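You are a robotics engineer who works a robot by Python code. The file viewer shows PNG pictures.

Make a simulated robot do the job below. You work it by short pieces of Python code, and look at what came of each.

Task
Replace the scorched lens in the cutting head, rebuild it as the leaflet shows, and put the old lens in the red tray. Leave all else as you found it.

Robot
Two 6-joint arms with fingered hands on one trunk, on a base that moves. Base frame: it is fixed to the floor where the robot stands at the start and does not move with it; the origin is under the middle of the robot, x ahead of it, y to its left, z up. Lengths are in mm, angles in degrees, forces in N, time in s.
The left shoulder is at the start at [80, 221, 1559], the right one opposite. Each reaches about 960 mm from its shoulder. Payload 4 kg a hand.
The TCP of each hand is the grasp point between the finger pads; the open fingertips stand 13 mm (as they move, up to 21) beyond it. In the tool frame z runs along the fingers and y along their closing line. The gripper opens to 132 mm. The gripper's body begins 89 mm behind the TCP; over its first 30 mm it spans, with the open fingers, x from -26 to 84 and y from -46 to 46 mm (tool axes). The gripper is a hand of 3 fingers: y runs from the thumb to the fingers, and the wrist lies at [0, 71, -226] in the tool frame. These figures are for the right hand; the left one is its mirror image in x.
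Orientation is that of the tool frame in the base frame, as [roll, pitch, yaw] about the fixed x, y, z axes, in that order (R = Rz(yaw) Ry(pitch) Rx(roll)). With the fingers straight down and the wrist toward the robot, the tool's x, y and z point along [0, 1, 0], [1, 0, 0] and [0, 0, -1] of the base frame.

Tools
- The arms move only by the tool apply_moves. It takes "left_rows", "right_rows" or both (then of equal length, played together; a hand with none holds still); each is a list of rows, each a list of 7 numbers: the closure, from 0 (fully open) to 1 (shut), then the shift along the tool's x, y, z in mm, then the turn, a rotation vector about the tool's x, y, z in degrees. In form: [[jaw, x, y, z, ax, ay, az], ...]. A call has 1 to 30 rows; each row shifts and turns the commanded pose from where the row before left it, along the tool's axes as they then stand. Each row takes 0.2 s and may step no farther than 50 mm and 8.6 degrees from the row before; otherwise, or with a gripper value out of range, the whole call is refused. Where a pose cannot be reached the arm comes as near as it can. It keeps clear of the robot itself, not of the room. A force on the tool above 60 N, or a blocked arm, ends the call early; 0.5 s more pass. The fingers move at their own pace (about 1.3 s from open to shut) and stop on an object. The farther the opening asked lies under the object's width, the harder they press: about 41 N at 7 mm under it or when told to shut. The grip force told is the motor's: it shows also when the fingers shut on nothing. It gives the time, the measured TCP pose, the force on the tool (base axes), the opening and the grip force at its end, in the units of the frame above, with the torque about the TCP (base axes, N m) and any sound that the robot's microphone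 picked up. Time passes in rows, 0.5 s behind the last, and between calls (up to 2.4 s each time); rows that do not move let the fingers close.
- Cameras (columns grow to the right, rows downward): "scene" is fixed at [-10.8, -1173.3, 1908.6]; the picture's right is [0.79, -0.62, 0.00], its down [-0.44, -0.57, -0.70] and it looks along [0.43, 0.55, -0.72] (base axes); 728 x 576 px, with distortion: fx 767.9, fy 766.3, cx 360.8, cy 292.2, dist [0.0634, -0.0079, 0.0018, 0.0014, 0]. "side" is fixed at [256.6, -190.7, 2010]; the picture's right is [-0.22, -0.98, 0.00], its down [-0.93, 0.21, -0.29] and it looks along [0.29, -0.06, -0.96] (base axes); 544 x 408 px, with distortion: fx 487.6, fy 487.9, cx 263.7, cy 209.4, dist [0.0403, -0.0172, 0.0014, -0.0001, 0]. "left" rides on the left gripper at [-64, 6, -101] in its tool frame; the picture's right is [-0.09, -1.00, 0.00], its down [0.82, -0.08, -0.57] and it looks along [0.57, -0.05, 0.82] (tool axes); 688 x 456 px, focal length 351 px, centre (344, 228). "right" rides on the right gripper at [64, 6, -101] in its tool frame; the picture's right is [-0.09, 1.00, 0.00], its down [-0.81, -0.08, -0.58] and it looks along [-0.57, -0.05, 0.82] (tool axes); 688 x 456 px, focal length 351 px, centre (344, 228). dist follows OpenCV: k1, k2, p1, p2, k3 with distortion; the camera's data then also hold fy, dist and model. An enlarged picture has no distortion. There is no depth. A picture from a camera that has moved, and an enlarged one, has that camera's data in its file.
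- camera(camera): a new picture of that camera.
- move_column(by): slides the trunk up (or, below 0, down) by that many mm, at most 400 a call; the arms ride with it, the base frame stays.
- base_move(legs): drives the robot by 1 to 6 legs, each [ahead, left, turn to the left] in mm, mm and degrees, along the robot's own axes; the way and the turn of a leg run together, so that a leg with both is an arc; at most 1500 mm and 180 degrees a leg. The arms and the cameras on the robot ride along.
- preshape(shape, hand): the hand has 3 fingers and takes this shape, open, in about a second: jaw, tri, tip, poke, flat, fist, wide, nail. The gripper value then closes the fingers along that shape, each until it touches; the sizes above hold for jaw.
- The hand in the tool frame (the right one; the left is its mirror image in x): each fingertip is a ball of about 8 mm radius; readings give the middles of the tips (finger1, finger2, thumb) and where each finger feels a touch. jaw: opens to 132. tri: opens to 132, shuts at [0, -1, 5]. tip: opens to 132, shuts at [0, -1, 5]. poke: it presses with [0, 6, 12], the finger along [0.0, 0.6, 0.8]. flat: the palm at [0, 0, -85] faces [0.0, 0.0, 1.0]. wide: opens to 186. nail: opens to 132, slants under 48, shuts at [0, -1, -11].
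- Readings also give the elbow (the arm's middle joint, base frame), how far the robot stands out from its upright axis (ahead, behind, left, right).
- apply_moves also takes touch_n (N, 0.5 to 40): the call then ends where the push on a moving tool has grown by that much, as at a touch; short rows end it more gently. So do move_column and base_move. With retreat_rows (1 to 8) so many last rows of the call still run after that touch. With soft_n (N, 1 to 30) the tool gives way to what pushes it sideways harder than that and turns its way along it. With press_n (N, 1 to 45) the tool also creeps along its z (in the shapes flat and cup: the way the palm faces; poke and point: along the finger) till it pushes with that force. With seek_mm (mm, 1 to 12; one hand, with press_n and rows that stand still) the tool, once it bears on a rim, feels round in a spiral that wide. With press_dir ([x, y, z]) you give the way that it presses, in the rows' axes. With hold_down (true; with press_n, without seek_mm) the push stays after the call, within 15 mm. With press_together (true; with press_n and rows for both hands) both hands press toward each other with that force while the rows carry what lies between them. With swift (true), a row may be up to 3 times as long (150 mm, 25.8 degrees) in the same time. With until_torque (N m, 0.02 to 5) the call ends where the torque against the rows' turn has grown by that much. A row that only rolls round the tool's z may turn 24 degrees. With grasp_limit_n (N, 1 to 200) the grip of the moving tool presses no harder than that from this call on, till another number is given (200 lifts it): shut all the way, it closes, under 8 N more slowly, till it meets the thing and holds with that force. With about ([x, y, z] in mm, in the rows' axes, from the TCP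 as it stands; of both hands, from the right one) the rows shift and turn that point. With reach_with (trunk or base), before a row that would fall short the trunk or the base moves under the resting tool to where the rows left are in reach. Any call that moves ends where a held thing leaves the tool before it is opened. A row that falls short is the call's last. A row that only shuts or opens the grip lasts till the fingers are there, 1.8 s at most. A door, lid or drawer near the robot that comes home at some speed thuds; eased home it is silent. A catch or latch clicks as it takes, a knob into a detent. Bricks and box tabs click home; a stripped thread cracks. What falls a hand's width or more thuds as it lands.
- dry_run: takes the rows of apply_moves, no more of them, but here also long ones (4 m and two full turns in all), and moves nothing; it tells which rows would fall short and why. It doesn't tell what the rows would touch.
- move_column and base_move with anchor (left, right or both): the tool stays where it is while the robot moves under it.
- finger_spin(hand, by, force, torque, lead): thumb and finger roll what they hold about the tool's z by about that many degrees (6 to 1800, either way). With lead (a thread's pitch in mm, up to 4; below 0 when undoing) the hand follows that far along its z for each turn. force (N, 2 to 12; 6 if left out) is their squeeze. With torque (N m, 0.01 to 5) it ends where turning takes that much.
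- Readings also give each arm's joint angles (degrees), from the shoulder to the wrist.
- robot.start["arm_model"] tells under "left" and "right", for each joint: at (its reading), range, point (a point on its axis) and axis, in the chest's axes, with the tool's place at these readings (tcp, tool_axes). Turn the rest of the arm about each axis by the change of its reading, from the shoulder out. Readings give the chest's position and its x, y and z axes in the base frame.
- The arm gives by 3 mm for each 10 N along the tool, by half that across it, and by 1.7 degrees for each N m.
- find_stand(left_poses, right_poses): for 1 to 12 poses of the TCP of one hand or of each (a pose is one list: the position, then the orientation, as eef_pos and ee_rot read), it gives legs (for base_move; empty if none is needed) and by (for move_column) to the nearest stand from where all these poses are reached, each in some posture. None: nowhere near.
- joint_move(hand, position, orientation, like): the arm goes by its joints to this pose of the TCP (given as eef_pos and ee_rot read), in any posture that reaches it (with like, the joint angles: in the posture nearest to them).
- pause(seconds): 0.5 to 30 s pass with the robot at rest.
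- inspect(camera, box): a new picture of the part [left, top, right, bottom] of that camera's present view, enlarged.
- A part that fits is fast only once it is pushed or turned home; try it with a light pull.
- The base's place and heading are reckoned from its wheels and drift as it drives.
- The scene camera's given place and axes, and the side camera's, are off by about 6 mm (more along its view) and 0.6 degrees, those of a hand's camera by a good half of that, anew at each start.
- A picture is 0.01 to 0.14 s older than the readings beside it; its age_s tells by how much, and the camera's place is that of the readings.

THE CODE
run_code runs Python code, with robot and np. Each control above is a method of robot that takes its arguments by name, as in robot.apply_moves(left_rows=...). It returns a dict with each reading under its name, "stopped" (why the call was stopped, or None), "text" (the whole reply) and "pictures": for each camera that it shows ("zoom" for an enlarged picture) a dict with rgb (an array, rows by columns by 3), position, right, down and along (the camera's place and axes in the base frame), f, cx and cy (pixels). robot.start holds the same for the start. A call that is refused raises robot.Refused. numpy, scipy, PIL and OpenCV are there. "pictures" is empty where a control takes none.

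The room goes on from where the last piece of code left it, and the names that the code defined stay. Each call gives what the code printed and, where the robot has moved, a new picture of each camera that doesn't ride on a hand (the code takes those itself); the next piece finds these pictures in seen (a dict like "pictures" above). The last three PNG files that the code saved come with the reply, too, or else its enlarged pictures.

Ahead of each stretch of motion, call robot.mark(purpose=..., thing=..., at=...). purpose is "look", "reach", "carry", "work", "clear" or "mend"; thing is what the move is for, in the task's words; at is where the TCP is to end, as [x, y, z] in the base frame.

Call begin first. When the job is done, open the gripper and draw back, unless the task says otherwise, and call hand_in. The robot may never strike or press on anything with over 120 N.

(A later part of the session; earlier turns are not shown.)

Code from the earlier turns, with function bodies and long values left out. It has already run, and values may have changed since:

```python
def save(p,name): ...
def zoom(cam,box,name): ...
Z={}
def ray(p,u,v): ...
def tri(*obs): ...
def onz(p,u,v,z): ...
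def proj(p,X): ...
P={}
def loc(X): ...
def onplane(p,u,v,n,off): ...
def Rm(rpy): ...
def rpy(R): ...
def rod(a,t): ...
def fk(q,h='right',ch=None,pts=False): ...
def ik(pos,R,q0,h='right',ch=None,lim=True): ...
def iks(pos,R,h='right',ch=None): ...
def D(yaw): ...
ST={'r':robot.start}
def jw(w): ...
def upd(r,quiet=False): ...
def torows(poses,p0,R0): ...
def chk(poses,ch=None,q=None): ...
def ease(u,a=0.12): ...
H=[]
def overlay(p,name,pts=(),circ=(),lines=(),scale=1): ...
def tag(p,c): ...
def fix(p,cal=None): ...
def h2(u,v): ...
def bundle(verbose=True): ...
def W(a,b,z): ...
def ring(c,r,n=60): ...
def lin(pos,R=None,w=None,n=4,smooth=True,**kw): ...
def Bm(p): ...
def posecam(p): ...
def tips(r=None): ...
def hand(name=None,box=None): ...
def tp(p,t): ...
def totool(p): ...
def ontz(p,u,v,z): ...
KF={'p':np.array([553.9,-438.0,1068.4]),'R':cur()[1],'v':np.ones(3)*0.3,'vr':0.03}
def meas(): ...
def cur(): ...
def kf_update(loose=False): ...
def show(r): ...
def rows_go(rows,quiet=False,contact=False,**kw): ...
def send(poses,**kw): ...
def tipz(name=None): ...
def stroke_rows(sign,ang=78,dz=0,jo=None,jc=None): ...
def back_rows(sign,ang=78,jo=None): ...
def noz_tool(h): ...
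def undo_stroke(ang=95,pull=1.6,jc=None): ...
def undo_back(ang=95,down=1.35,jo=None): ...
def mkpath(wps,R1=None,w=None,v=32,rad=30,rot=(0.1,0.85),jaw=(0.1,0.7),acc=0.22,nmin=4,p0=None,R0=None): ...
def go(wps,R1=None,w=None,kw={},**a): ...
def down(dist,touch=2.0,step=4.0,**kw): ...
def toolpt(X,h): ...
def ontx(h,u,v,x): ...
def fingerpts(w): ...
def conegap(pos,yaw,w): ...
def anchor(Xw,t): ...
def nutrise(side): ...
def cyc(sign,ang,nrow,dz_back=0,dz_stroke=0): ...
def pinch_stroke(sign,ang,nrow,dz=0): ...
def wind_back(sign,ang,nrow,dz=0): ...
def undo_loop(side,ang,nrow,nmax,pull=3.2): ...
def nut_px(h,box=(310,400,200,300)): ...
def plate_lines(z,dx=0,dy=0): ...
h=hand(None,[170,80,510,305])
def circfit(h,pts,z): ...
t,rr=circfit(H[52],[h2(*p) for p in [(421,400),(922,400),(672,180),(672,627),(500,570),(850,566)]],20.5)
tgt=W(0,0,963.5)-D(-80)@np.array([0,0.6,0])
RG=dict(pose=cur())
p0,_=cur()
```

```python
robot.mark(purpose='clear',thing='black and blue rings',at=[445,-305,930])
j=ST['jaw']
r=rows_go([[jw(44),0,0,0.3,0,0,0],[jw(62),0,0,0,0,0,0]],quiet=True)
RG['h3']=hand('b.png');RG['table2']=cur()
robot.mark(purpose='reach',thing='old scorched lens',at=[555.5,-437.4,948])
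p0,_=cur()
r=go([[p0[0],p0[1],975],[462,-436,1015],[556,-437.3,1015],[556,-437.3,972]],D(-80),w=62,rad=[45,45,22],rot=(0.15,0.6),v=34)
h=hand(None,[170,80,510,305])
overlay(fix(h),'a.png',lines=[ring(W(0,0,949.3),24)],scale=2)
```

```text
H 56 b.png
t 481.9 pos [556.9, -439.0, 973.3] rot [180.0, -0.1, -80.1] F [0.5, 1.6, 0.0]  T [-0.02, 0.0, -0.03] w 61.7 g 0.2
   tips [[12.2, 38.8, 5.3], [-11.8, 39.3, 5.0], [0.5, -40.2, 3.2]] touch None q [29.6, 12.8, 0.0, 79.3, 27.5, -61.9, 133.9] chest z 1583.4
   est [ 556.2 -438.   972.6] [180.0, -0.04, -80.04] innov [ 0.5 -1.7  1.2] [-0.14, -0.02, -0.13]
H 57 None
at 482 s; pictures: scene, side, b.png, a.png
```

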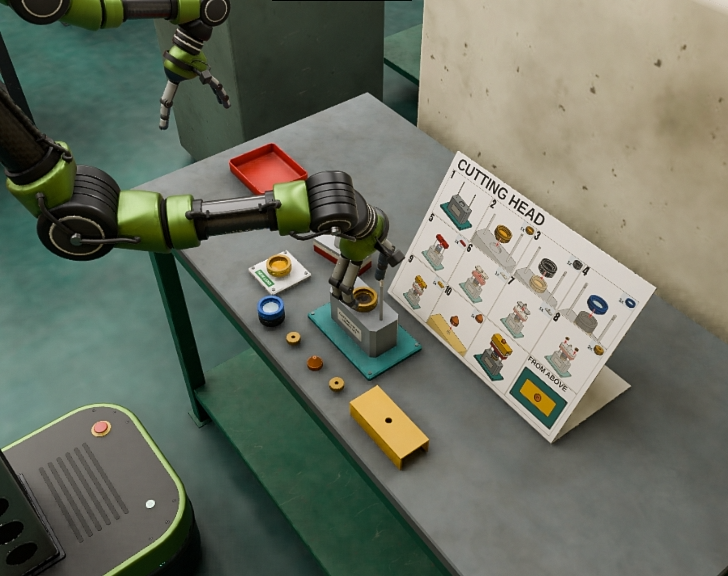

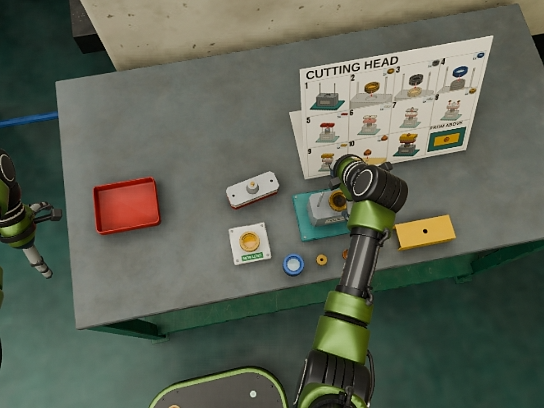

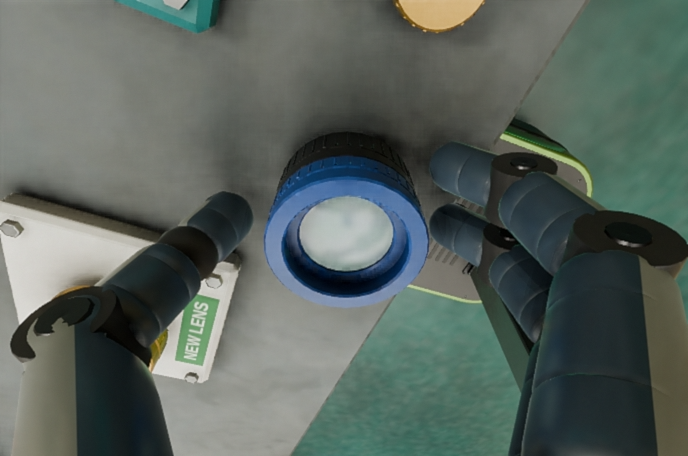

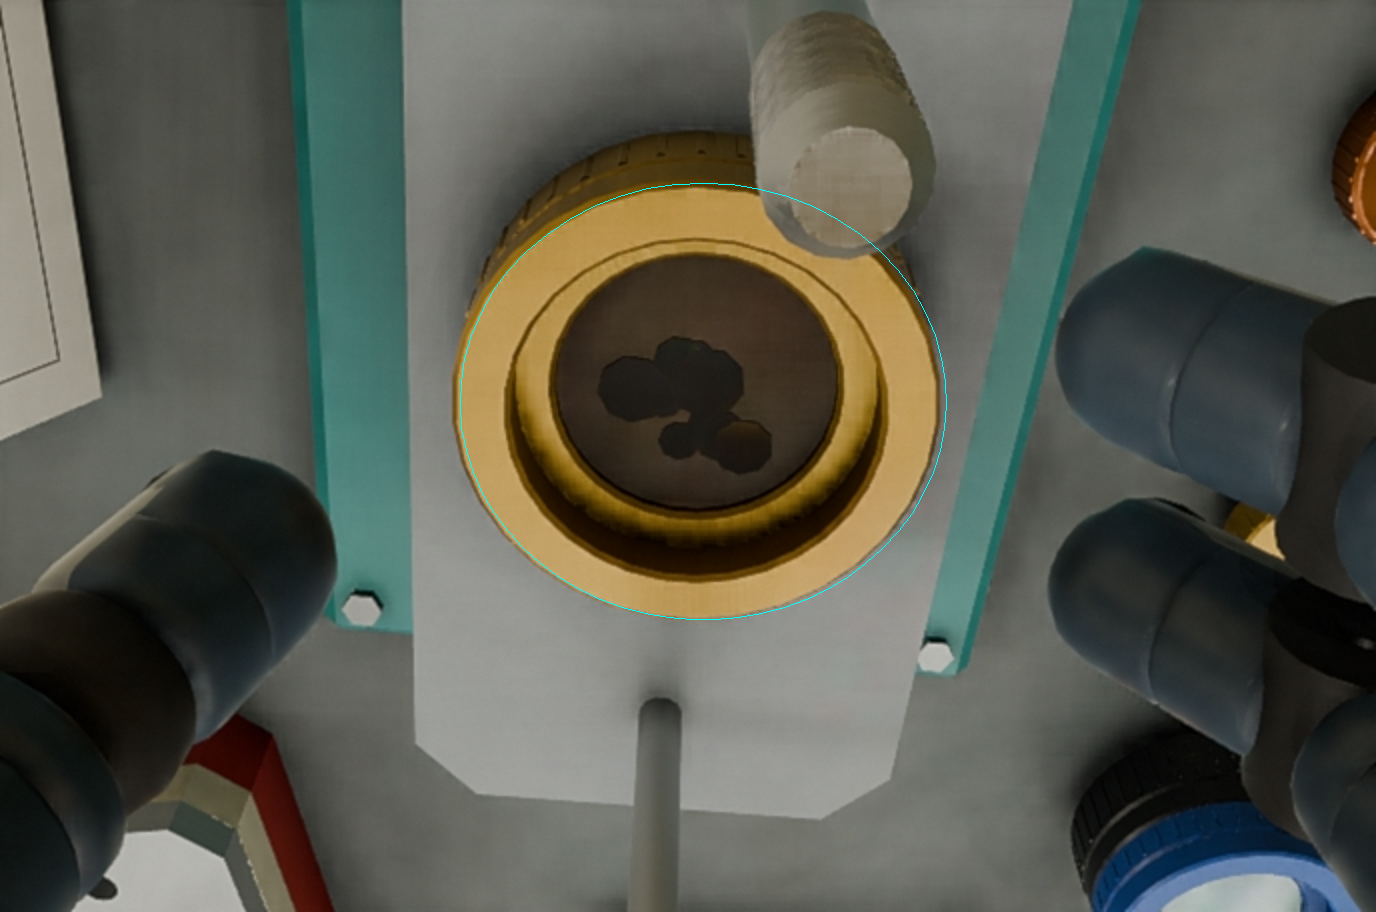

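```python
t,rr=circfit(H[57],[h2(*p) for p in [(453,400),(940,400),(697,180),(697,620),(520,550),(870,556)]],23.6);print(t,rr)
anchor(W(0,0,949.3),t)
tgt=W(0,0,948.2)-D(-80)@np.array([0,0.6,0])
r=lin(tgt,D(-80),w=60,n=5,touch_n=4)
r=rows_go([[jw(22),0,0,0,0,0,0]]*3,grasp_limit_n=15,contact=True)
LN=dict(pose=cur());LN['h0']=hand('a.png');LN['hz0']=hand(None,[170,80,510,305]);LN['c0']=tag(zoom('scene',[325,235,415,325],'b.png'),'scene')
robot.mark(purpose='carry',thing='old scorched lens: into the red tray',at=[668,50,875])
r=rows_go([[ST['jaw'],0,0,-3.5,0,0,0]]*4,touch_n=8,contact=True)
LN['h1']=hand();LN['hz1']=hand(None,[170,80,510,305]);LN['pose1']=cur();LN['c1']=tag(zoom('scene',[325,235,415,325],'c.png'),'scene')
```

```text
[-1.4 -0.2 23.6] 24.052102978070785
anchored [ 555.6 -438.8  972.9]
t 483.7 pos [557.7, -436.7, 947.7] rot [180.0, -0.1, -80.1] F [-0.3, -0.5, 0.0]  T [-0.01, 0.0, 0.0] w 60.1 g 0.0
   tips [[12.1, 37.5, 4.9], [-12.5, 38.1, 4.7], [-0.3, -38.9, 3.6]] touch None q [29.3, 13.4, 0.0, 74.2, 28.6, -57.7, 131.7] chest z 1583.4
   est [ 556.3 -437.3  948.1] [179.99, -0.03, -80.03] innov [ 1.3  0.1 -0.7] [-0.13, 0.0, -0.11]
t 485.1 pos [557.8, -436.6, 947.6] rot [180.0, -0.1, -80.1] F [0.1, 0.0, -0.2] [0.03, 0.13, 0.1] T [-0.01, 0.01, -0.02] w 40.4 g 14.2
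   tips [[12.2, 28.1, 5.8], [-12.2, 28.7, 4.9], [-0.4, -28.4, 3.3]] touch [[7.0, 23.8, 4.9], [-9.1, 23.1, 4.4], [0.4, -20.6, 4.3]] q [29.3, 13.4, 0.0, 74.2, 28.6, -57.7, 131.7] chest z 1583.4
   est [ 556.3 -437.3  948.1] [179.99, -0.03, -80.03] innov [ 1.2  0.2 -0.8] [-0.11, -0.0, -0.08]
H 58 a.png
H 59 None
t 486.4 pos [556.3, -437.8, 960.5] rot [-179.9, -0.1, -80.1] F [1.0, -0.5, -0.9]  T [0.01, 0.04, -0.01] w 40.0 g 15.0
   tips [[12.2, 28.1, 5.8], [-12.2, 28.7, 4.9], [-0.4, -28.4, 3.3]] touch [[8.3, 23.8, 4.7], [-9.1, 22.9, 5.2], [-0.1, -21.4, 3.4]] q [29.3, 12.9, 0.0, 77.3, 27.9, -60.0, 133.1] chest z 1583.4
   est [ 556.3 -437.3  962.1] [179.99, -0.03, -80.03] innov [ 0.   0.2 -1.3] [-0.11, -0.03, -0.03]
H 60 None
H 61 None
at 486 s; pictures: scene, side, a.png, b.png, c.png
```

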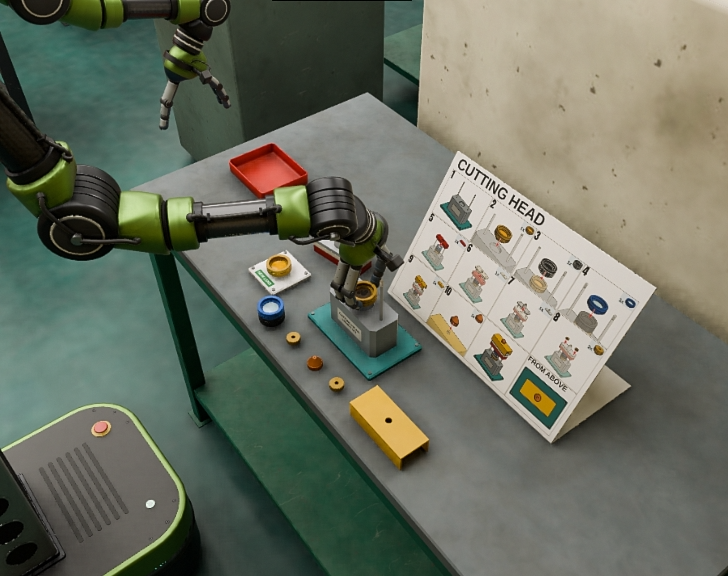

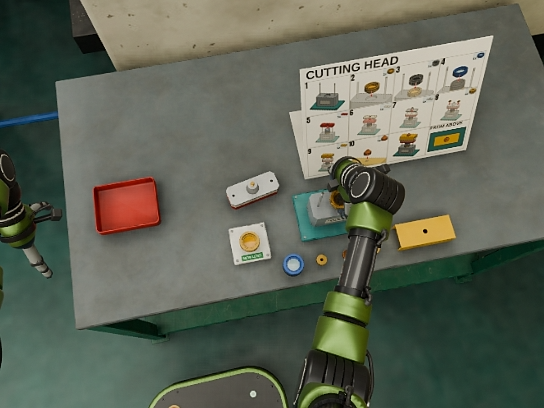

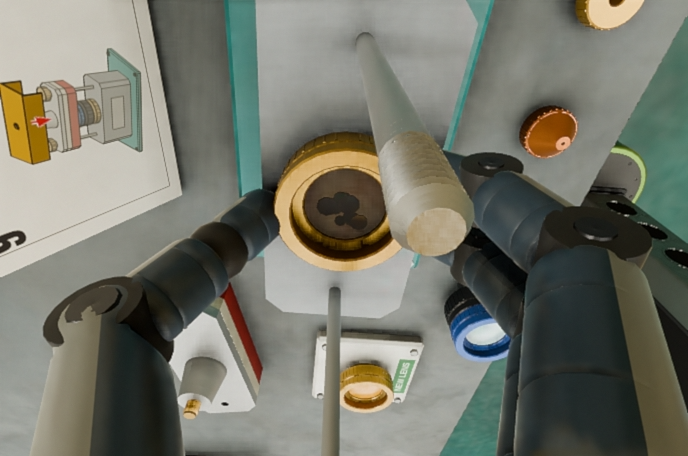

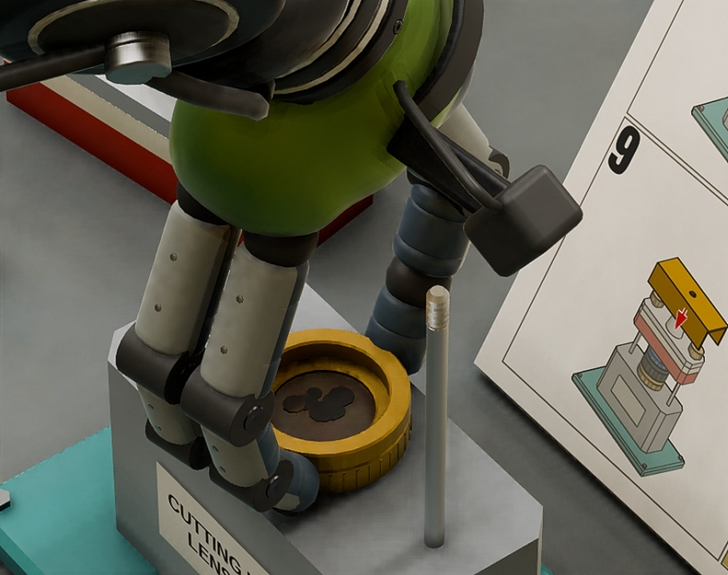

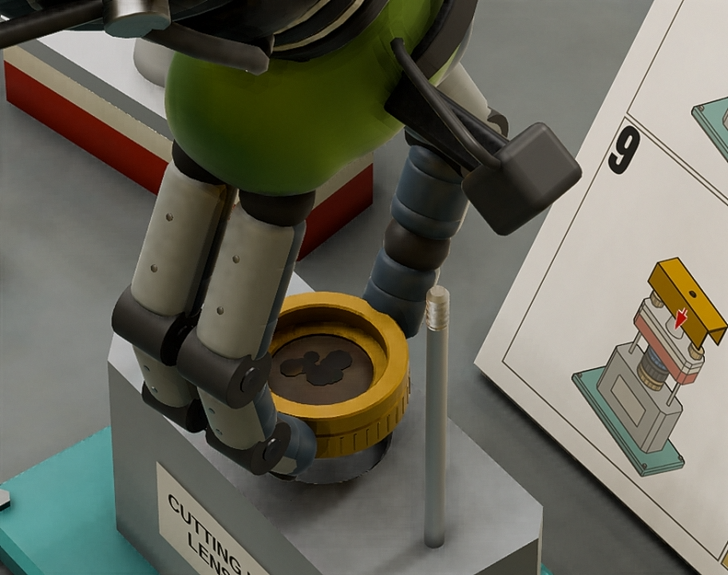

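```python
Z['s12']=tag(zoom('side',[85,168,170,240],'a.png'),'side')
Z['c12']=tag(zoom('scene',[220,130,320,205],'b.png'),'scene')
```

```text
at 486 s; pictures: a.png, b.png
```

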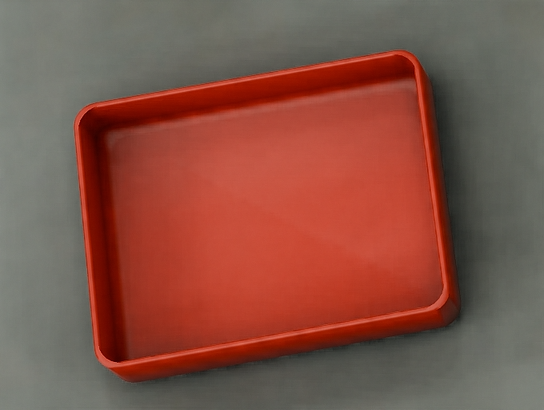

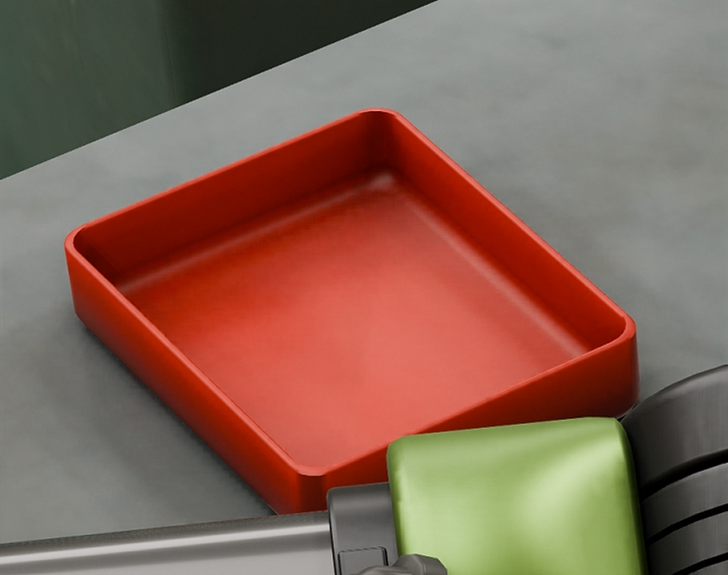

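```python
c12,s12=fix(Z['c12']),fix(Z['s12']);TC=[]
for a,b in [((379,109),(80,110)),((634,327),(412,54)),((311,474),(443,304)),((66,242),(101,362))]:
    X,e=tri((c12,*a),(s12,*b));TC.append(X);print(X,e)
TC=np.array(TC);print(TC.mean(0))
o,d=ray(c12,75,313);print('bottom',o+d*((TC[3][0]+2-o[0])/d[0]))
tc=TC.mean(0);ty=(TC[0]+TC[3]-TC[1]-TC[2]);ty[2]=0;ty/=np.linalg.norm(ty);tx=np.array([ty[1],-ty[0],0])
hx,hy=60.5,75.5;zr=tc[2]
def traygap(pos,R,w):
    F=fingerpts(w);X=pos+F[:,:3]@R.T;a=np.abs((X-tc)@tx);b=np.abs((X-tc)@ty)
    dh=np.clip(np.minimum(hx-3-a,hy-3-b),0,None);dv=np.clip(X[:,2]-zr,0,None)
    return (np.hypot(dh,dv)-F[:,3]).min()
chn=np.array(ST['r']['chest position'])
for pos,yaw in [((678,52),-50),((680,45),-50),((680,40),-55),((678,50),-40),((682,35),-58)]:
    p=np.array([*pos,873.5]);out=[]
    for dzc in (-75,-85):
        q,e=ik(p,D(yaw),[-20,35,0,35,20,-34,147],ch=chn+[0,0,dzc]);out.append((q[[3,5,6]].round(0).tolist(),round(e,1)))
    print(pos,yaw,round(traygap(p,D(yaw),50),1),out)
print(ST['r']['left_eef_pos'])
```

```text
[732.9 130.5 882.5] [0.8, 0.8]
[728.9 -13.9 883.5] [0.3, 0.3]
[615.3  -9.7 880.9] [0.4, 0.4]
[620.1 135.5 879.5] [0.6, 0.6]
[674.3  60.6 881.6]
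bottom [622.1 142.8 846.9]
(678, 52) -50 9.6 [([25.0, -31.0, 148.0], np.float64(0.0)), ([31.0, -35.0, 150.0], np.float64(0.0))]
(680, 45) -50 7.8 [([26.0, -32.0, 147.0], np.float64(0.0)), ([32.0, -36.0, 149.0], np.float64(0.0))]
(680, 40) -55 5.2 [([29.0, -32.0, 156.0], np.float64(0.0)), ([34.0, -35.0, 158.0], np.float64(0.0))]
(678, 50) -40 8.9 [([18.0, -33.0, 128.0], np.float64(0.0)), ([28.0, -38.0, 133.0], np.float64(0.0))]
(682, 35) -58 1.9 [([30.0, -32.0, 162.0], np.float64(0.0)), ([35.0, -35.0, 163.0], np.float64(0.0))]
[600.2, 220.9, 968.3]
at 486 s; pictures: none, as the robot has not moved
```

```python
p0,_=cur()
r=go([[p0[0],p0[1],1066],[600,-280,1066],[677,50,1000],[677,50,972]],D(-50),rad=[20,60,22],rot=(0.2,0.85),v=40)
h=hand('b.png')
if not r['stopped']:
    r=upd(robot.move_column(by=-78));KF['p']=KF['p']+[0,0,-78];KF['v']+=1;kf_update();print(cur()[0],r['left_eef_pos'])
    h=hand('a.png')
```

```text
t 491.8 pos [678.7, 48.9, 971.7] rot [-179.9, 0.0, -50.2] F [-0.3, -0.5, -1.4]  T [0.01, 0.05, -0.02] w 40.3 g 15.2
   tips [[12.2, 28.1, 5.8], [-12.2, 28.7, 4.9], [0.4, -28.2, 4.5]] touch [[8.9, 23.1, 4.3], [-9.0, 23.2, 4.4], [0.0, -22.2, 4.5]] q [-22.6, 37.3, 0.0, 40.7, 17.1, -40.4, 153.4] chest z 1583.1
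   est [677.4  49.6 971.8] [-179.98, -0.01, -50.06] innov [ 0.9 -0.9 -0.3] [0.02, -0.05, -0.17]
H 62 b.png
t 493.3 pos [678.0, 48.8, 894.6] rot [-179.9, 0.0, -50.2] F [-0.3, -0.7, -1.0]  T [0.02, 0.01, -0.02] w 40.3 g 14.3
   tips [[12.2, 28.1, 5.8], [-12.2, 28.7, 4.9], [0.4, -28.2, 4.5]] touch [[9.1, 22.7, 5.5], [-9.2, 22.7, 5.4], [0.3, -22.2, 4.5]] q [-22.6, 37.2, 0.0, 41.1, 17.0, -40.6, 153.5] chest z 1504.9
[677.3  49.  894. ] [601.5, 220.7, 890.2]
H 63 a.png
at 493 s; pictures: scene, side, b.png, a.png
```

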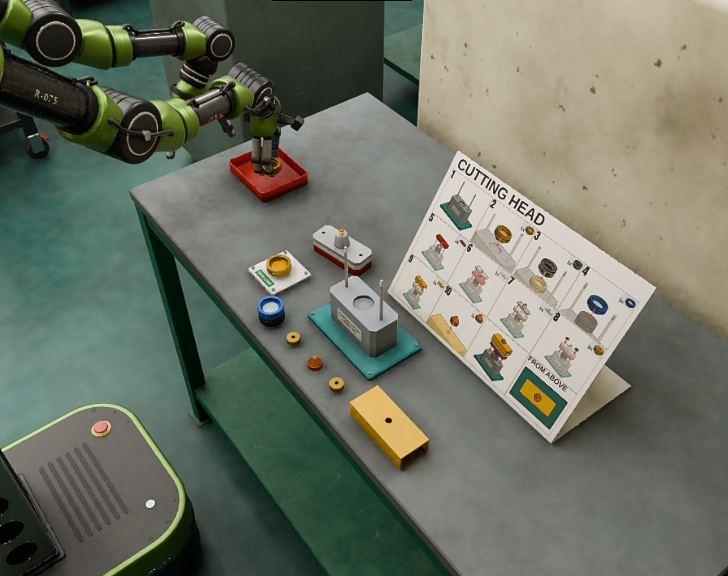

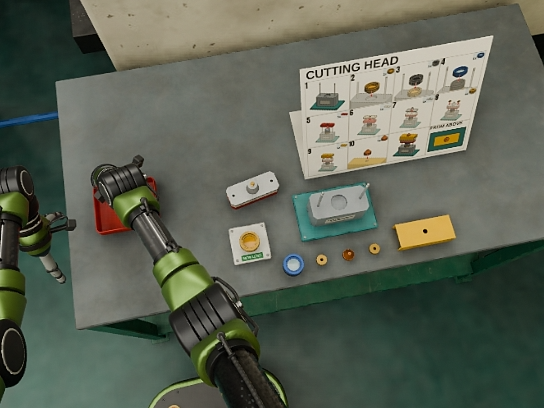

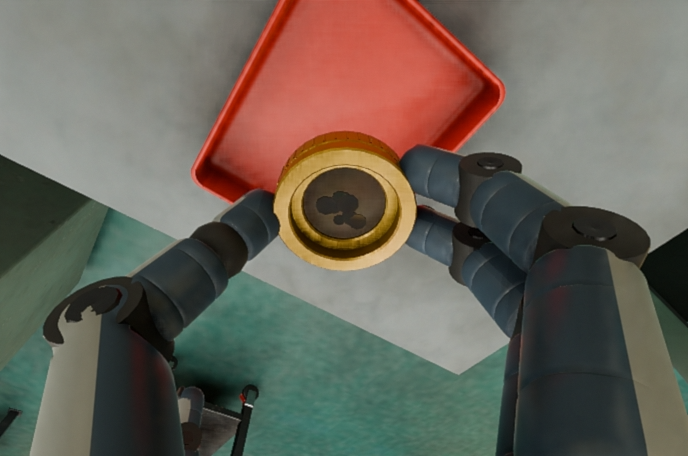

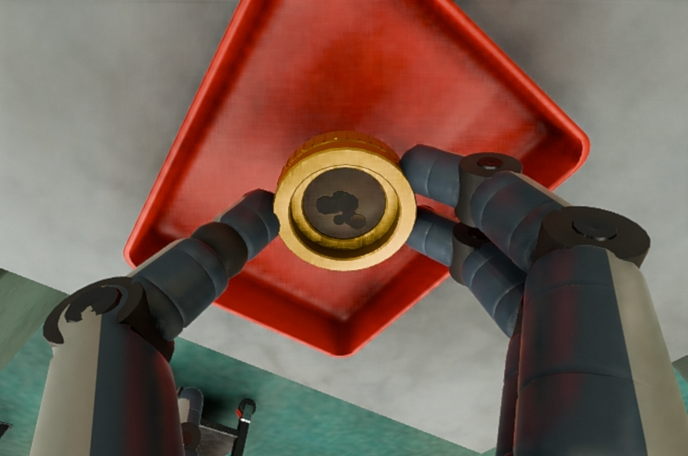

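```python
r=down(26,step=4)
h=hand('a.png')
Z['c13']=tag(zoom('scene',[325,255,405,335],'b.png'),'scene')
Z['s13']=tag(zoom('side',[300,168,385,232],'c.png'),'side')
Z['c14']=tag(robot.inspect(camera='scene',box=[230,225,330,310])['pictures']['zoom'],'scene')
```

```text
t 495.3 pos [677.8, 49.0, 874.0] rot [180.0, 0.0, -50.2] F [-0.8, -0.2, 0.0]  T [-0.04, 0.03, 0.0] w 40.3 g 14.5
   tips [[12.2, 28.1, 5.8], [-12.2, 28.7, 4.9], [0.4, -28.2, 4.5]] touch [[9.4, 23.2, 5.1], [-8.6, 23.1, 4.8], [-0.1, -21.8, 4.0]] q [-22.5, 40.1, 0.0, 32.2, 19.4, -35.1, 150.5] chest z 1504.9
   STOP stopped in row 7 (right hand): the force on the tool changed by as much as was asked; the commanded pose now lies on the row's line, as far along as the tool got
   est [677.8  48.8 874. ] [-179.99, 0.01, -50.12] innov [ 0.8 -0.4  6. ] [-0.03, 0.12, -0.09]
H 64 a.png
at 495 s; pictures: scene, side, a.png, b.png, c.png
```

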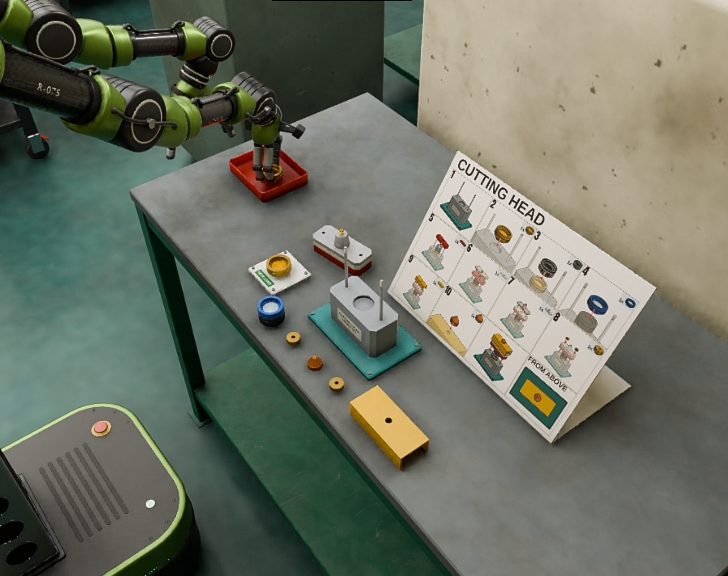

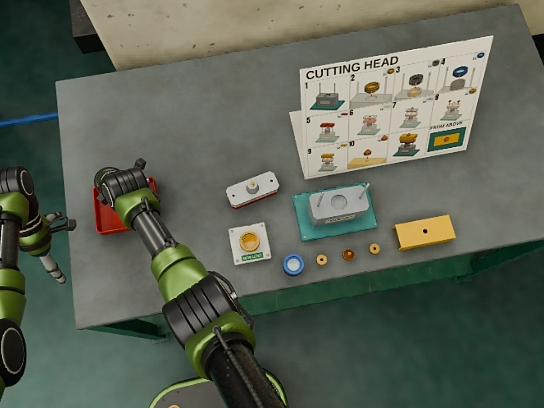

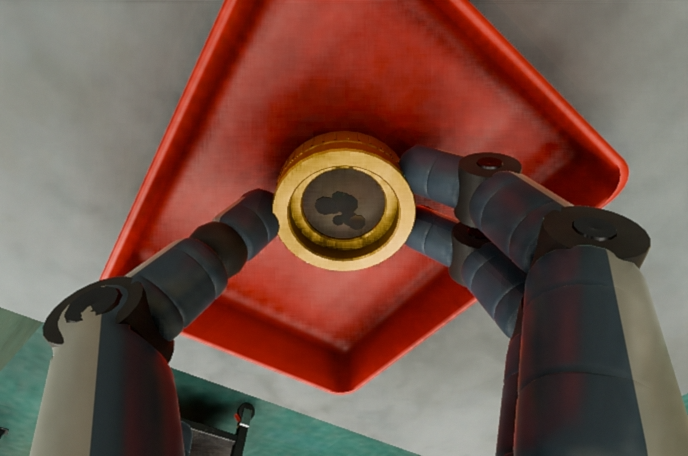

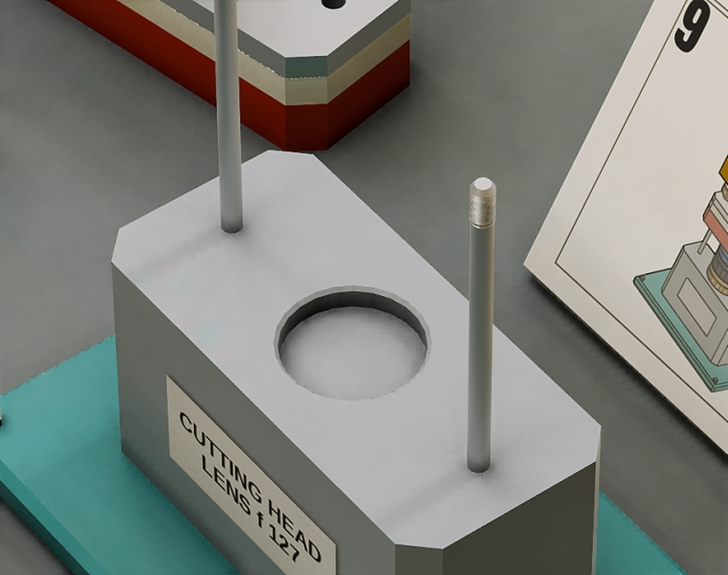

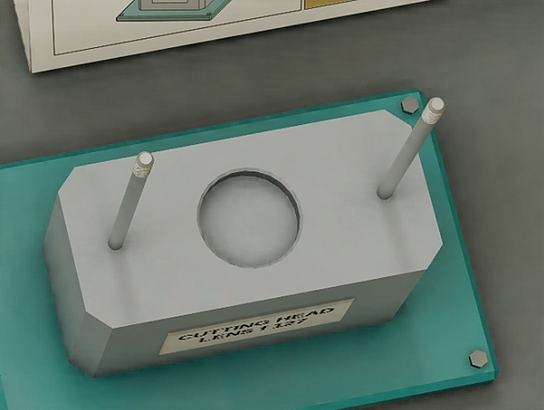

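```python
robot.mark(purpose='clear',thing='old scorched lens',at=[677,49,952])
r=rows_go([[jw(45),0,0,0,0,0,0],[jw(55),0,0,0,0,0,0]],quiet=True)
r=upd(robot.move_column(by=78));KF['p']=KF['p']+[0,0,78];KF['v']+=1;kf_update();print(cur()[0])
h=hand('b.png')
NLs=P['newlens_top'].copy()
robot.mark(purpose='reach',thing='new lens',at=[520,-215.4,884])
r=go([[560,-130,965],[520.2,-215.3,945],[520.2,-215.3,908]],D(-80),w=62,rad=[50,22],rot=(0.1,0.8),v=38)
h=hand(None,[170,80,510,305])
overlay(fix(h),'a.png',lines=[ring(NLs,24)],scale=2)
```

```text
t 498.1 pos [678.7, 48.3, 952.6] rot [-179.9, 0.0, -50.2] F [1.0, 0.3, 0.0]  T [-0.01, -0.03, -0.02] w 55.9 g 0.0
   tips [[12.5, 36.1, 5.2], [-11.7, 36.3, 4.8], [0.2, -35.9, 3.7]] touch None q [-22.5, 40.0, 0.0, 32.4, 19.4, -35.1, 150.4] chest z 1583.5
[678.4  48.7 952. ]
H 65 b.png
Traceback (most recent call last):
  File "code74", line 8, in <module>
    r=go([[560,-130,965],[520.2,-215.3,945],[520.2,-215.3,908]],D(-80),w=62,rad=[50,22],rot=(0.1,0.8),v=38)
  File "code37", line 23, in go
    assert em<0.5 and np.abs(qs[:,5]).max()<113 and np.abs(qs[:,6]).max()<171 and qs[:,3].min()>12,(em,qs)
           ^^^^^^^^^^^^^^^^^^^^^^^^^^^^^^^^^^^^^^^^^^^^^^^^^^^^^^^^^^^^^^^^^^^^^^^^^^^^^^^^^^^^^^^
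AssertionError: (np.float64(6.4261151312219695), array([[-21.8,  39. ,   0. ,  33.7,  19.9, -35.7, 149.6],
       [-20.6,  33.5,   0. ,  43.7,  19.1, -40.4, 150.3],
       [-18.7,  26.8,   0. ,  55.3,  18. , -45.2, 151.6],
       [-16.8,  20.7,   0. ,  65.2,  14.5, -48. , 157.2],
       [-14.9,  15.3,   0. ,  73.3,  11. , -49.8, 162.8],
       [-12.7,  10.6,   0. ,  80. ,   7.9, -51.3, 167.7],
       [-10.1,   6.5,   0. ,  85.3,   5.3, -52. , 171.8],
       [ -6.1,   3. ,   0. ,  88.8,   5.6, -51.9, 172. ],
       [ -2.7,   0.3,   0. ,  90.8,   6. , -51.4, 170.6],
       [  1.1,  -1.3,   0. ,  89.8,   9.4, -49.4, 165.3],
       [  1.4,  -0.9,   0. ,  85.9,  10.2, -46. , 164.1],
       [  1.4,  -0.7,   0. ,  84.5,  10.4, -44.8, 163.8]]))
at 498 s; pictures: scene, side, b.png
```

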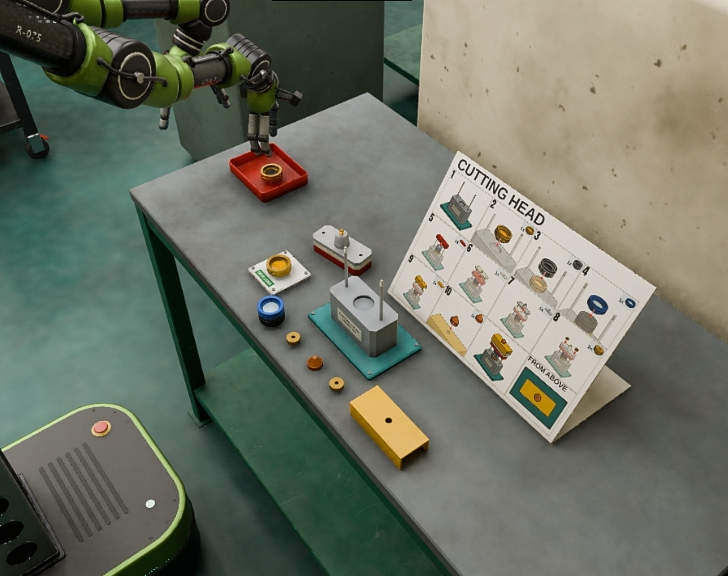

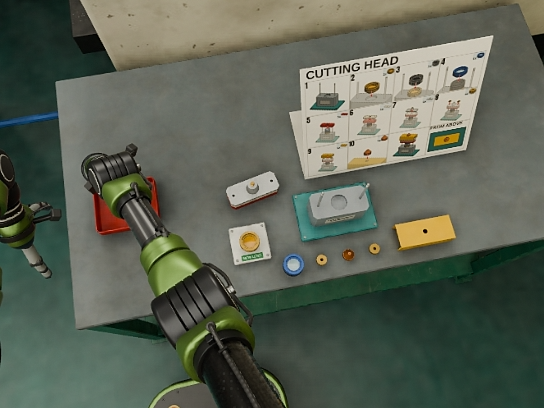

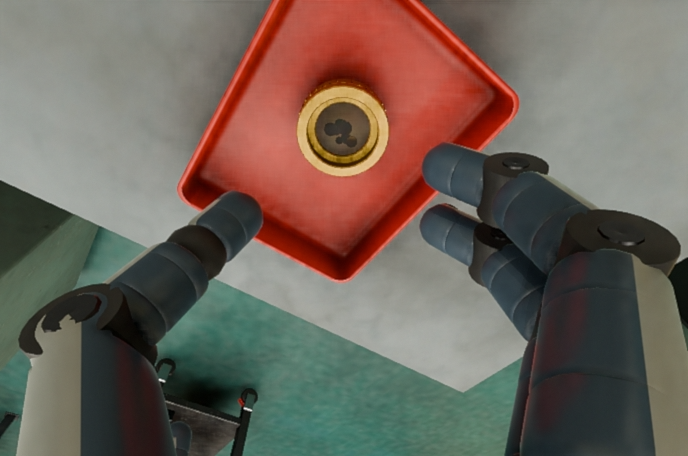

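```python
r=go([[560,-130,965],[520.2,-215.3,945],[520.2,-215.3,908]],D(-70),w=62,rad=[50,22],rot=(0.15,0.9),v=38)
h=hand(None,[170,80,510,305])
overlay(fix(h),'a.png',lines=[ring(NLs,24)],scale=2)
```

```text
t 501.6 pos [521.5, -215.0, 908.7] rot [-180.0, 0.0, -69.9] F [0.0, 0.7, 0.1]  T [-0.04, -0.01, -0.02] w 60.9 g 0.0
   tips [[12.2, 38.7, 4.6], [-12.0, 39.8, 4.5], [1.1, -38.5, 4.2]] touch None q [3.0, -0.4, 0.0, 84.6, 19.9, -48.2, 148.3] chest z 1582.3
   est [ 520.3 -215.2  908.2] [-180.0, 0.01, -69.97] innov [0.1 0.2 0.3] [0.03, 0.0, 0.13]
H 66 None
at 502 s; pictures: scene, side, a.png
```

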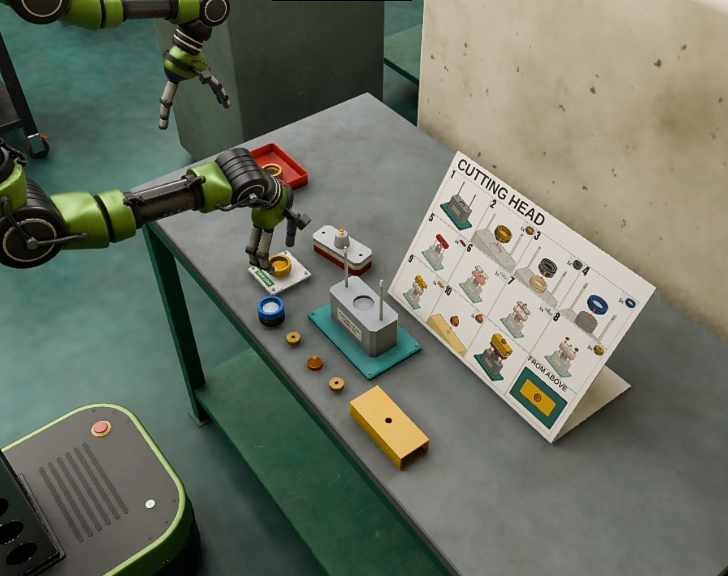

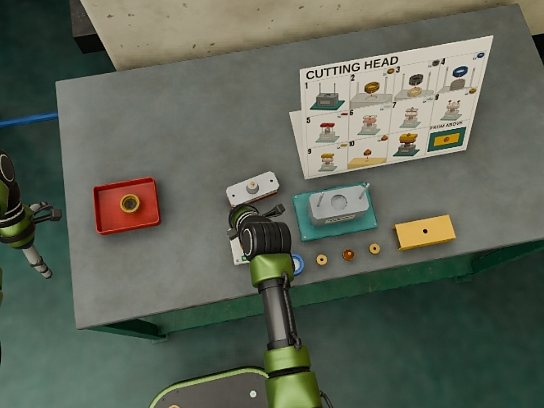

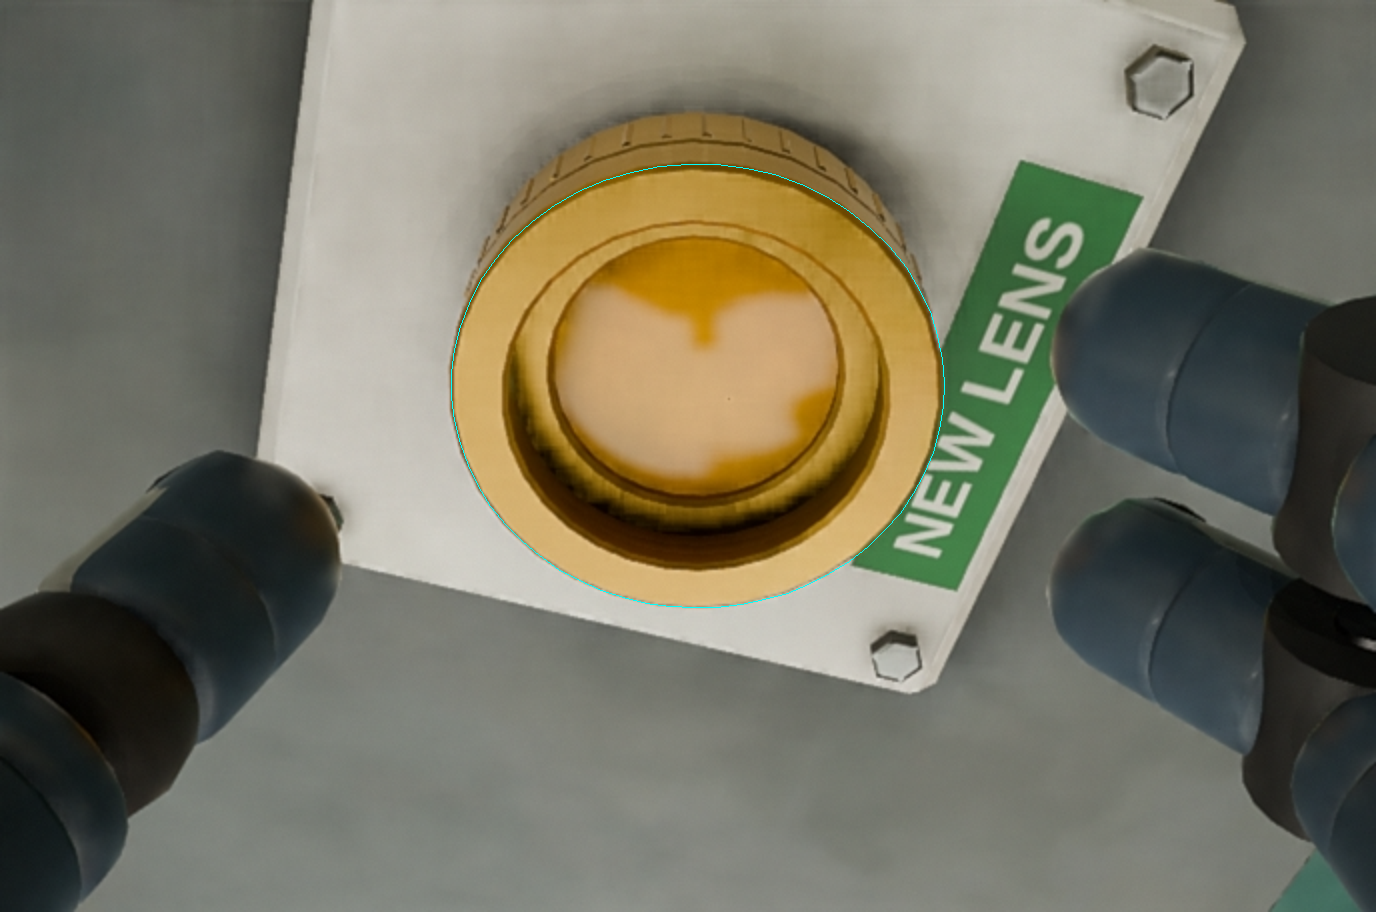

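```python
t,rr=circfit(H[66],[h2(*p) for p in [(449,385),(943,385),(697,163),(697,608),(520,541),(868,548)]],23.0);print(t,rr)
anchor(NLs,t)
tgt=NLs+[0,0,-1.1]-D(-70)@np.array([0,0.6,0])
r=lin(tgt,D(-70),w=60,n=5,quiet=True)
r=rows_go([[jw(22),0,0,0,0,0,0]]*3,grasp_limit_n=15,contact=True)
hz=hand('b.png',[170,80,510,305])
robot.mark(purpose='carry',thing='new lens: into its seat in the cutting head',at=[556,-437.3,948])
p0,_=cur()
if 36<r['right_gripper_width']<46:
    r=go([[p0[0],p0[1],940],[462,-330,990],[465,-436,995],[556.2,-437.3,990],[556.2,-437.3,962]],D(-80),rad=[35,45,40,20],rot=(0.1,0.6),v=30)
    h=hand('a.png',[170,80,510,305]);Z['c15']=tag(zoom('scene',[325,235,415,325],'c.png'),'scene')
```

```text
[ 0.4 -0.  23. ] 24.043006134745177
anchored [ 519.4 -215.1  907.9]
t 504.3 pos [522.5, -216.1, 883.5] rot [-180.0, 0.0, -69.9] F [0.1, 1.0, -0.4] [-0.19, 0.14, 0.12] T [-0.01, 0.01, 0.02] w 40.6 g 14.9
   tips [[11.9, 28.2, 4.6], [-12.6, 28.5, 4.7], [-0.1, -27.7, 4.2]] touch [[9.1, 22.9, 5.0], [-9.4, 24.5, 5.0], [-0.3, -21.8, 4.0]] q [3.0, 0.9, 0.0, 78.9, 21.4, -44.0, 146.2] chest z 1582.3
   est [ 520.5 -215.4  883.8] [180.0, 0.01, -69.97] innov [ 1.6 -0.8 -0.2] [0.03, 0.0, 0.09]
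H 67 b.png
t 508.3 pos [559.5, -439.1, 963.5] rot [-179.9, -0.2, -79.8] F [0.3, 0.3, -1.2]  T [0.01, 0.04, 0.03] w 40.6 g 15.0
   tips [[11.9, 28.2, 4.6], [-12.6, 28.5, 4.7], [-0.1, -27.7, 4.2]] touch [[9.6, 22.9, 5.1], [-9.0, 23.9, 4.1], [-0.9, -22.2, 3.7]] q [29.6, 13.4, 0.0, 76.9, 28.2, -60.4, 132.7] chest z 1583.1
   est [ 556.9 -438.1  962.4] [-180.0, -0.02, -79.93] innov [ 1.9 -2.   1. ] [-0.07, -0.03, 0.21]
H 68 a.png
at 508 s; pictures: scene, side, b.png, a.png, c.png
```

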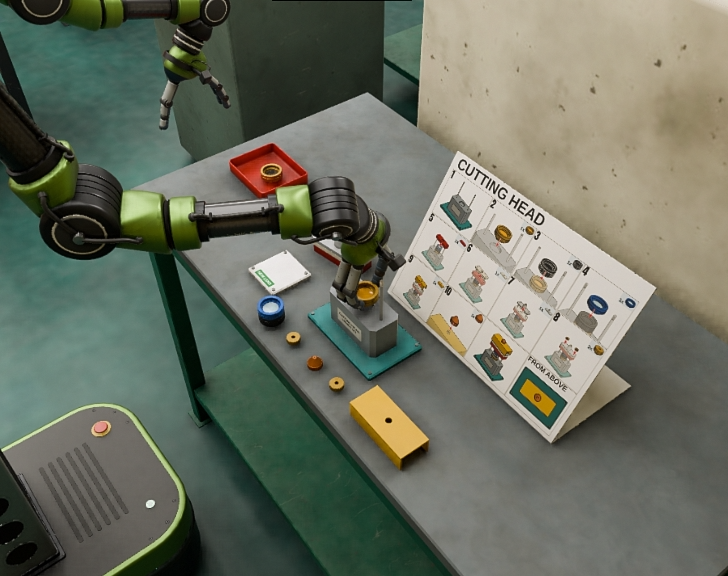

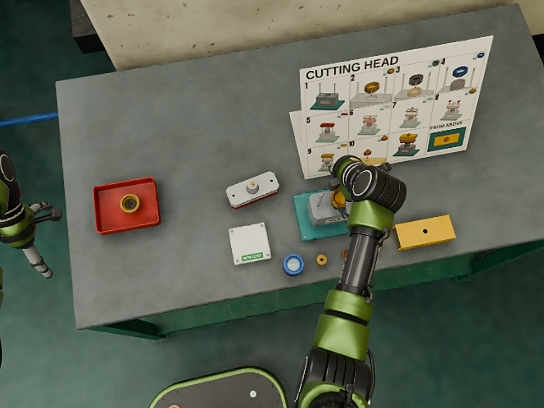

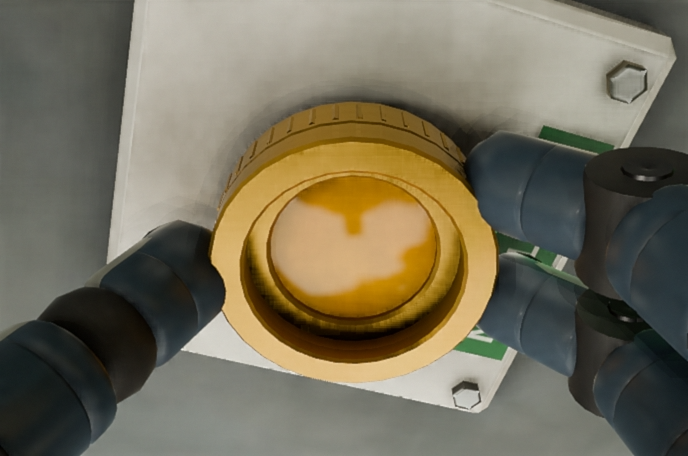

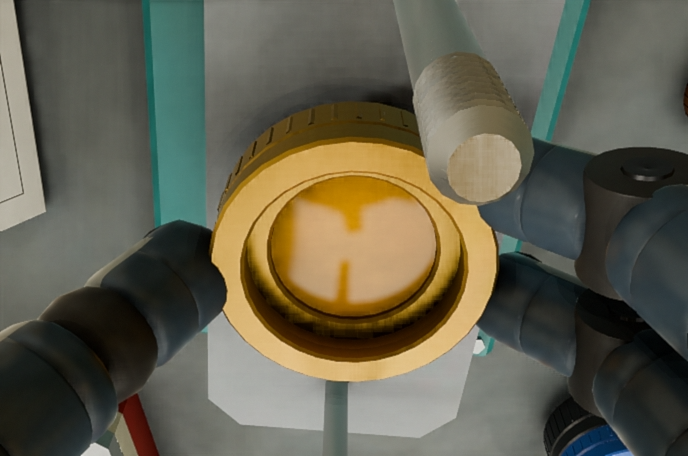

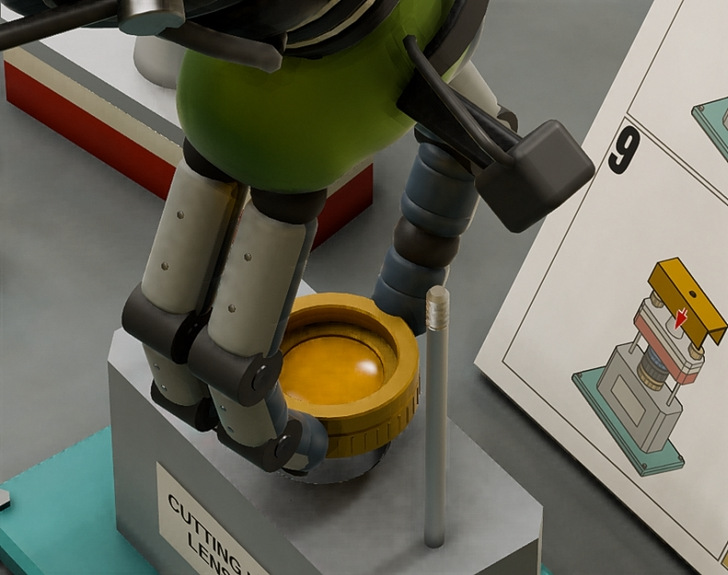

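```python
save(LN['hz0'],'b.png');save(LN['hz1'],'c.png')
ROD_R=W(0,-50.4,1028.4);ROD_L=W(0,50.4,1028.4)
def pose_from_rod(h,u,v,z):
    t=ontz(h,u,v,z-1028.4);return ROD_R-cur()[1]@t
print('now',pose_from_rod(H[68],484,168,963.0))
t,rr=circfit(H[68],[(212,255),(498,255),(353,138),(353,381),(260,352),(450,350)],-1.3);print('lens in tool',t,rr)
```

```text
now [ 557.8 -439.2  963. ]
lens in tool [-0.3  1.  -1.3] 23.94234763725273
at 508 s; pictures: b.png, c.png
```

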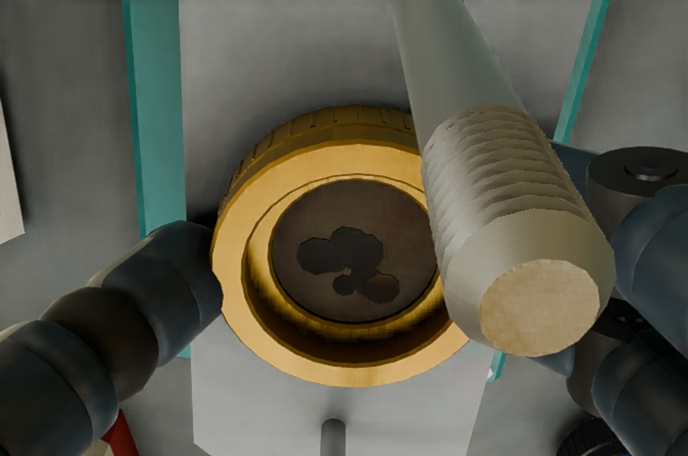

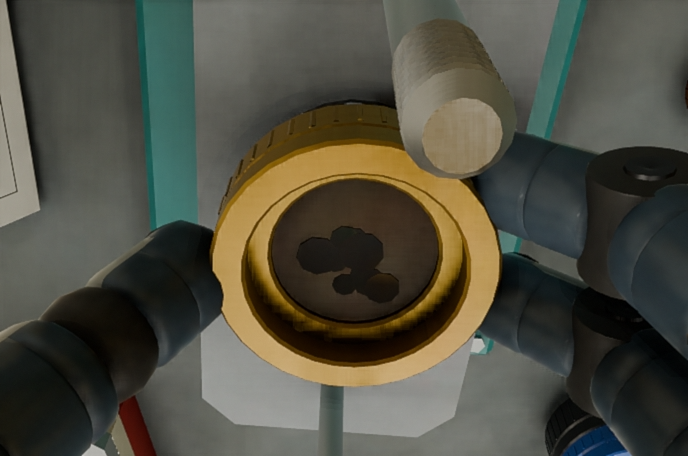

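```python
def rod_tool(h,u,v,dia,d0):
    q=totool(h);dep=d0*q['f']/dia
    return q['position']+dep*((u-q['cx'])/q['f']*q['right']+(v-q['cy'])/q['f']*q['down']+q['along'])
q=totool(LN['hz0']);t0=ontz(LN['hz0'],540,308,947.7-1028.4);d0=119*((t0-q['position'])@q['along'])/q['f'];print('disc dia',d0,t0)
R80=D(-80)
for nm,h,a in [('seated',LN['hz0'],(540,308,119)),('lifted',LN['hz1'],(462,135,79)),('now',H[68],(484,168,72))]:
    t=rod_tool(h,*a,d0);print(nm,t,ROD_R-R80@t)
t,rr=circfit(LN['hz1'],[(212,258),(501,258),(353,142),(353,386),(260,356),(450,356)],-1.8);print('old lens in tool',t,rr)
r=rows_go(torows([(cur()[0]+np.array([-1.1,1.3,-2.5]),R80,ST['jaw']),(cur()[0]+np.array([-1.1,1.3,-5]),R80,ST['jaw'])],*cur()))
h=hand('a.png',[170,80,510,305]);Z['c15']=tag(zoom('scene',[325,235,415,325],'c.png'),'scene')
```

```text
disc dia 4.313172929834297 [ 48.7  11.6 -80.7]
seated [ 48.7  11.6 -80.7] [ 557.2 -437.8  947.7]
lifted [ 48.9  10.9 -64.7] [ 556.4 -437.7  963.7]
now [ 45.7  12.5 -62.2] [ 558.6 -440.6  966.2]
old lens in tool [-0.9  1.2 -1.8] 24.132835458223283
t 509.1 pos [555.8, -436.6, 958.8] rot [-179.9, -0.2, -79.8] F [0.7, 0.2, -2.1]  T [0.02, -0.02, -0.02] w 40.5 g 15.3
   tips [[11.9, 28.2, 4.6], [-12.6, 28.5, 4.7], [-0.1, -27.7, 4.2]] touch [[9.5, 22.7, 4.9], [-8.7, 23.9, 5.0], [-1.4, -22.5, 4.7]] q [29.4, 13.0, 0.0, 76.6, 28.3, -59.8, 132.5] chest z 1583.1
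   est [ 555.8 -436.8  957.7] [-180.0, -0.03, -79.95] innov [-0.1  0.   0.9] [-0.11, -0.03, 0.21]
H 69 a.png
at 509 s; pictures: scene, side, a.png, c.png
```

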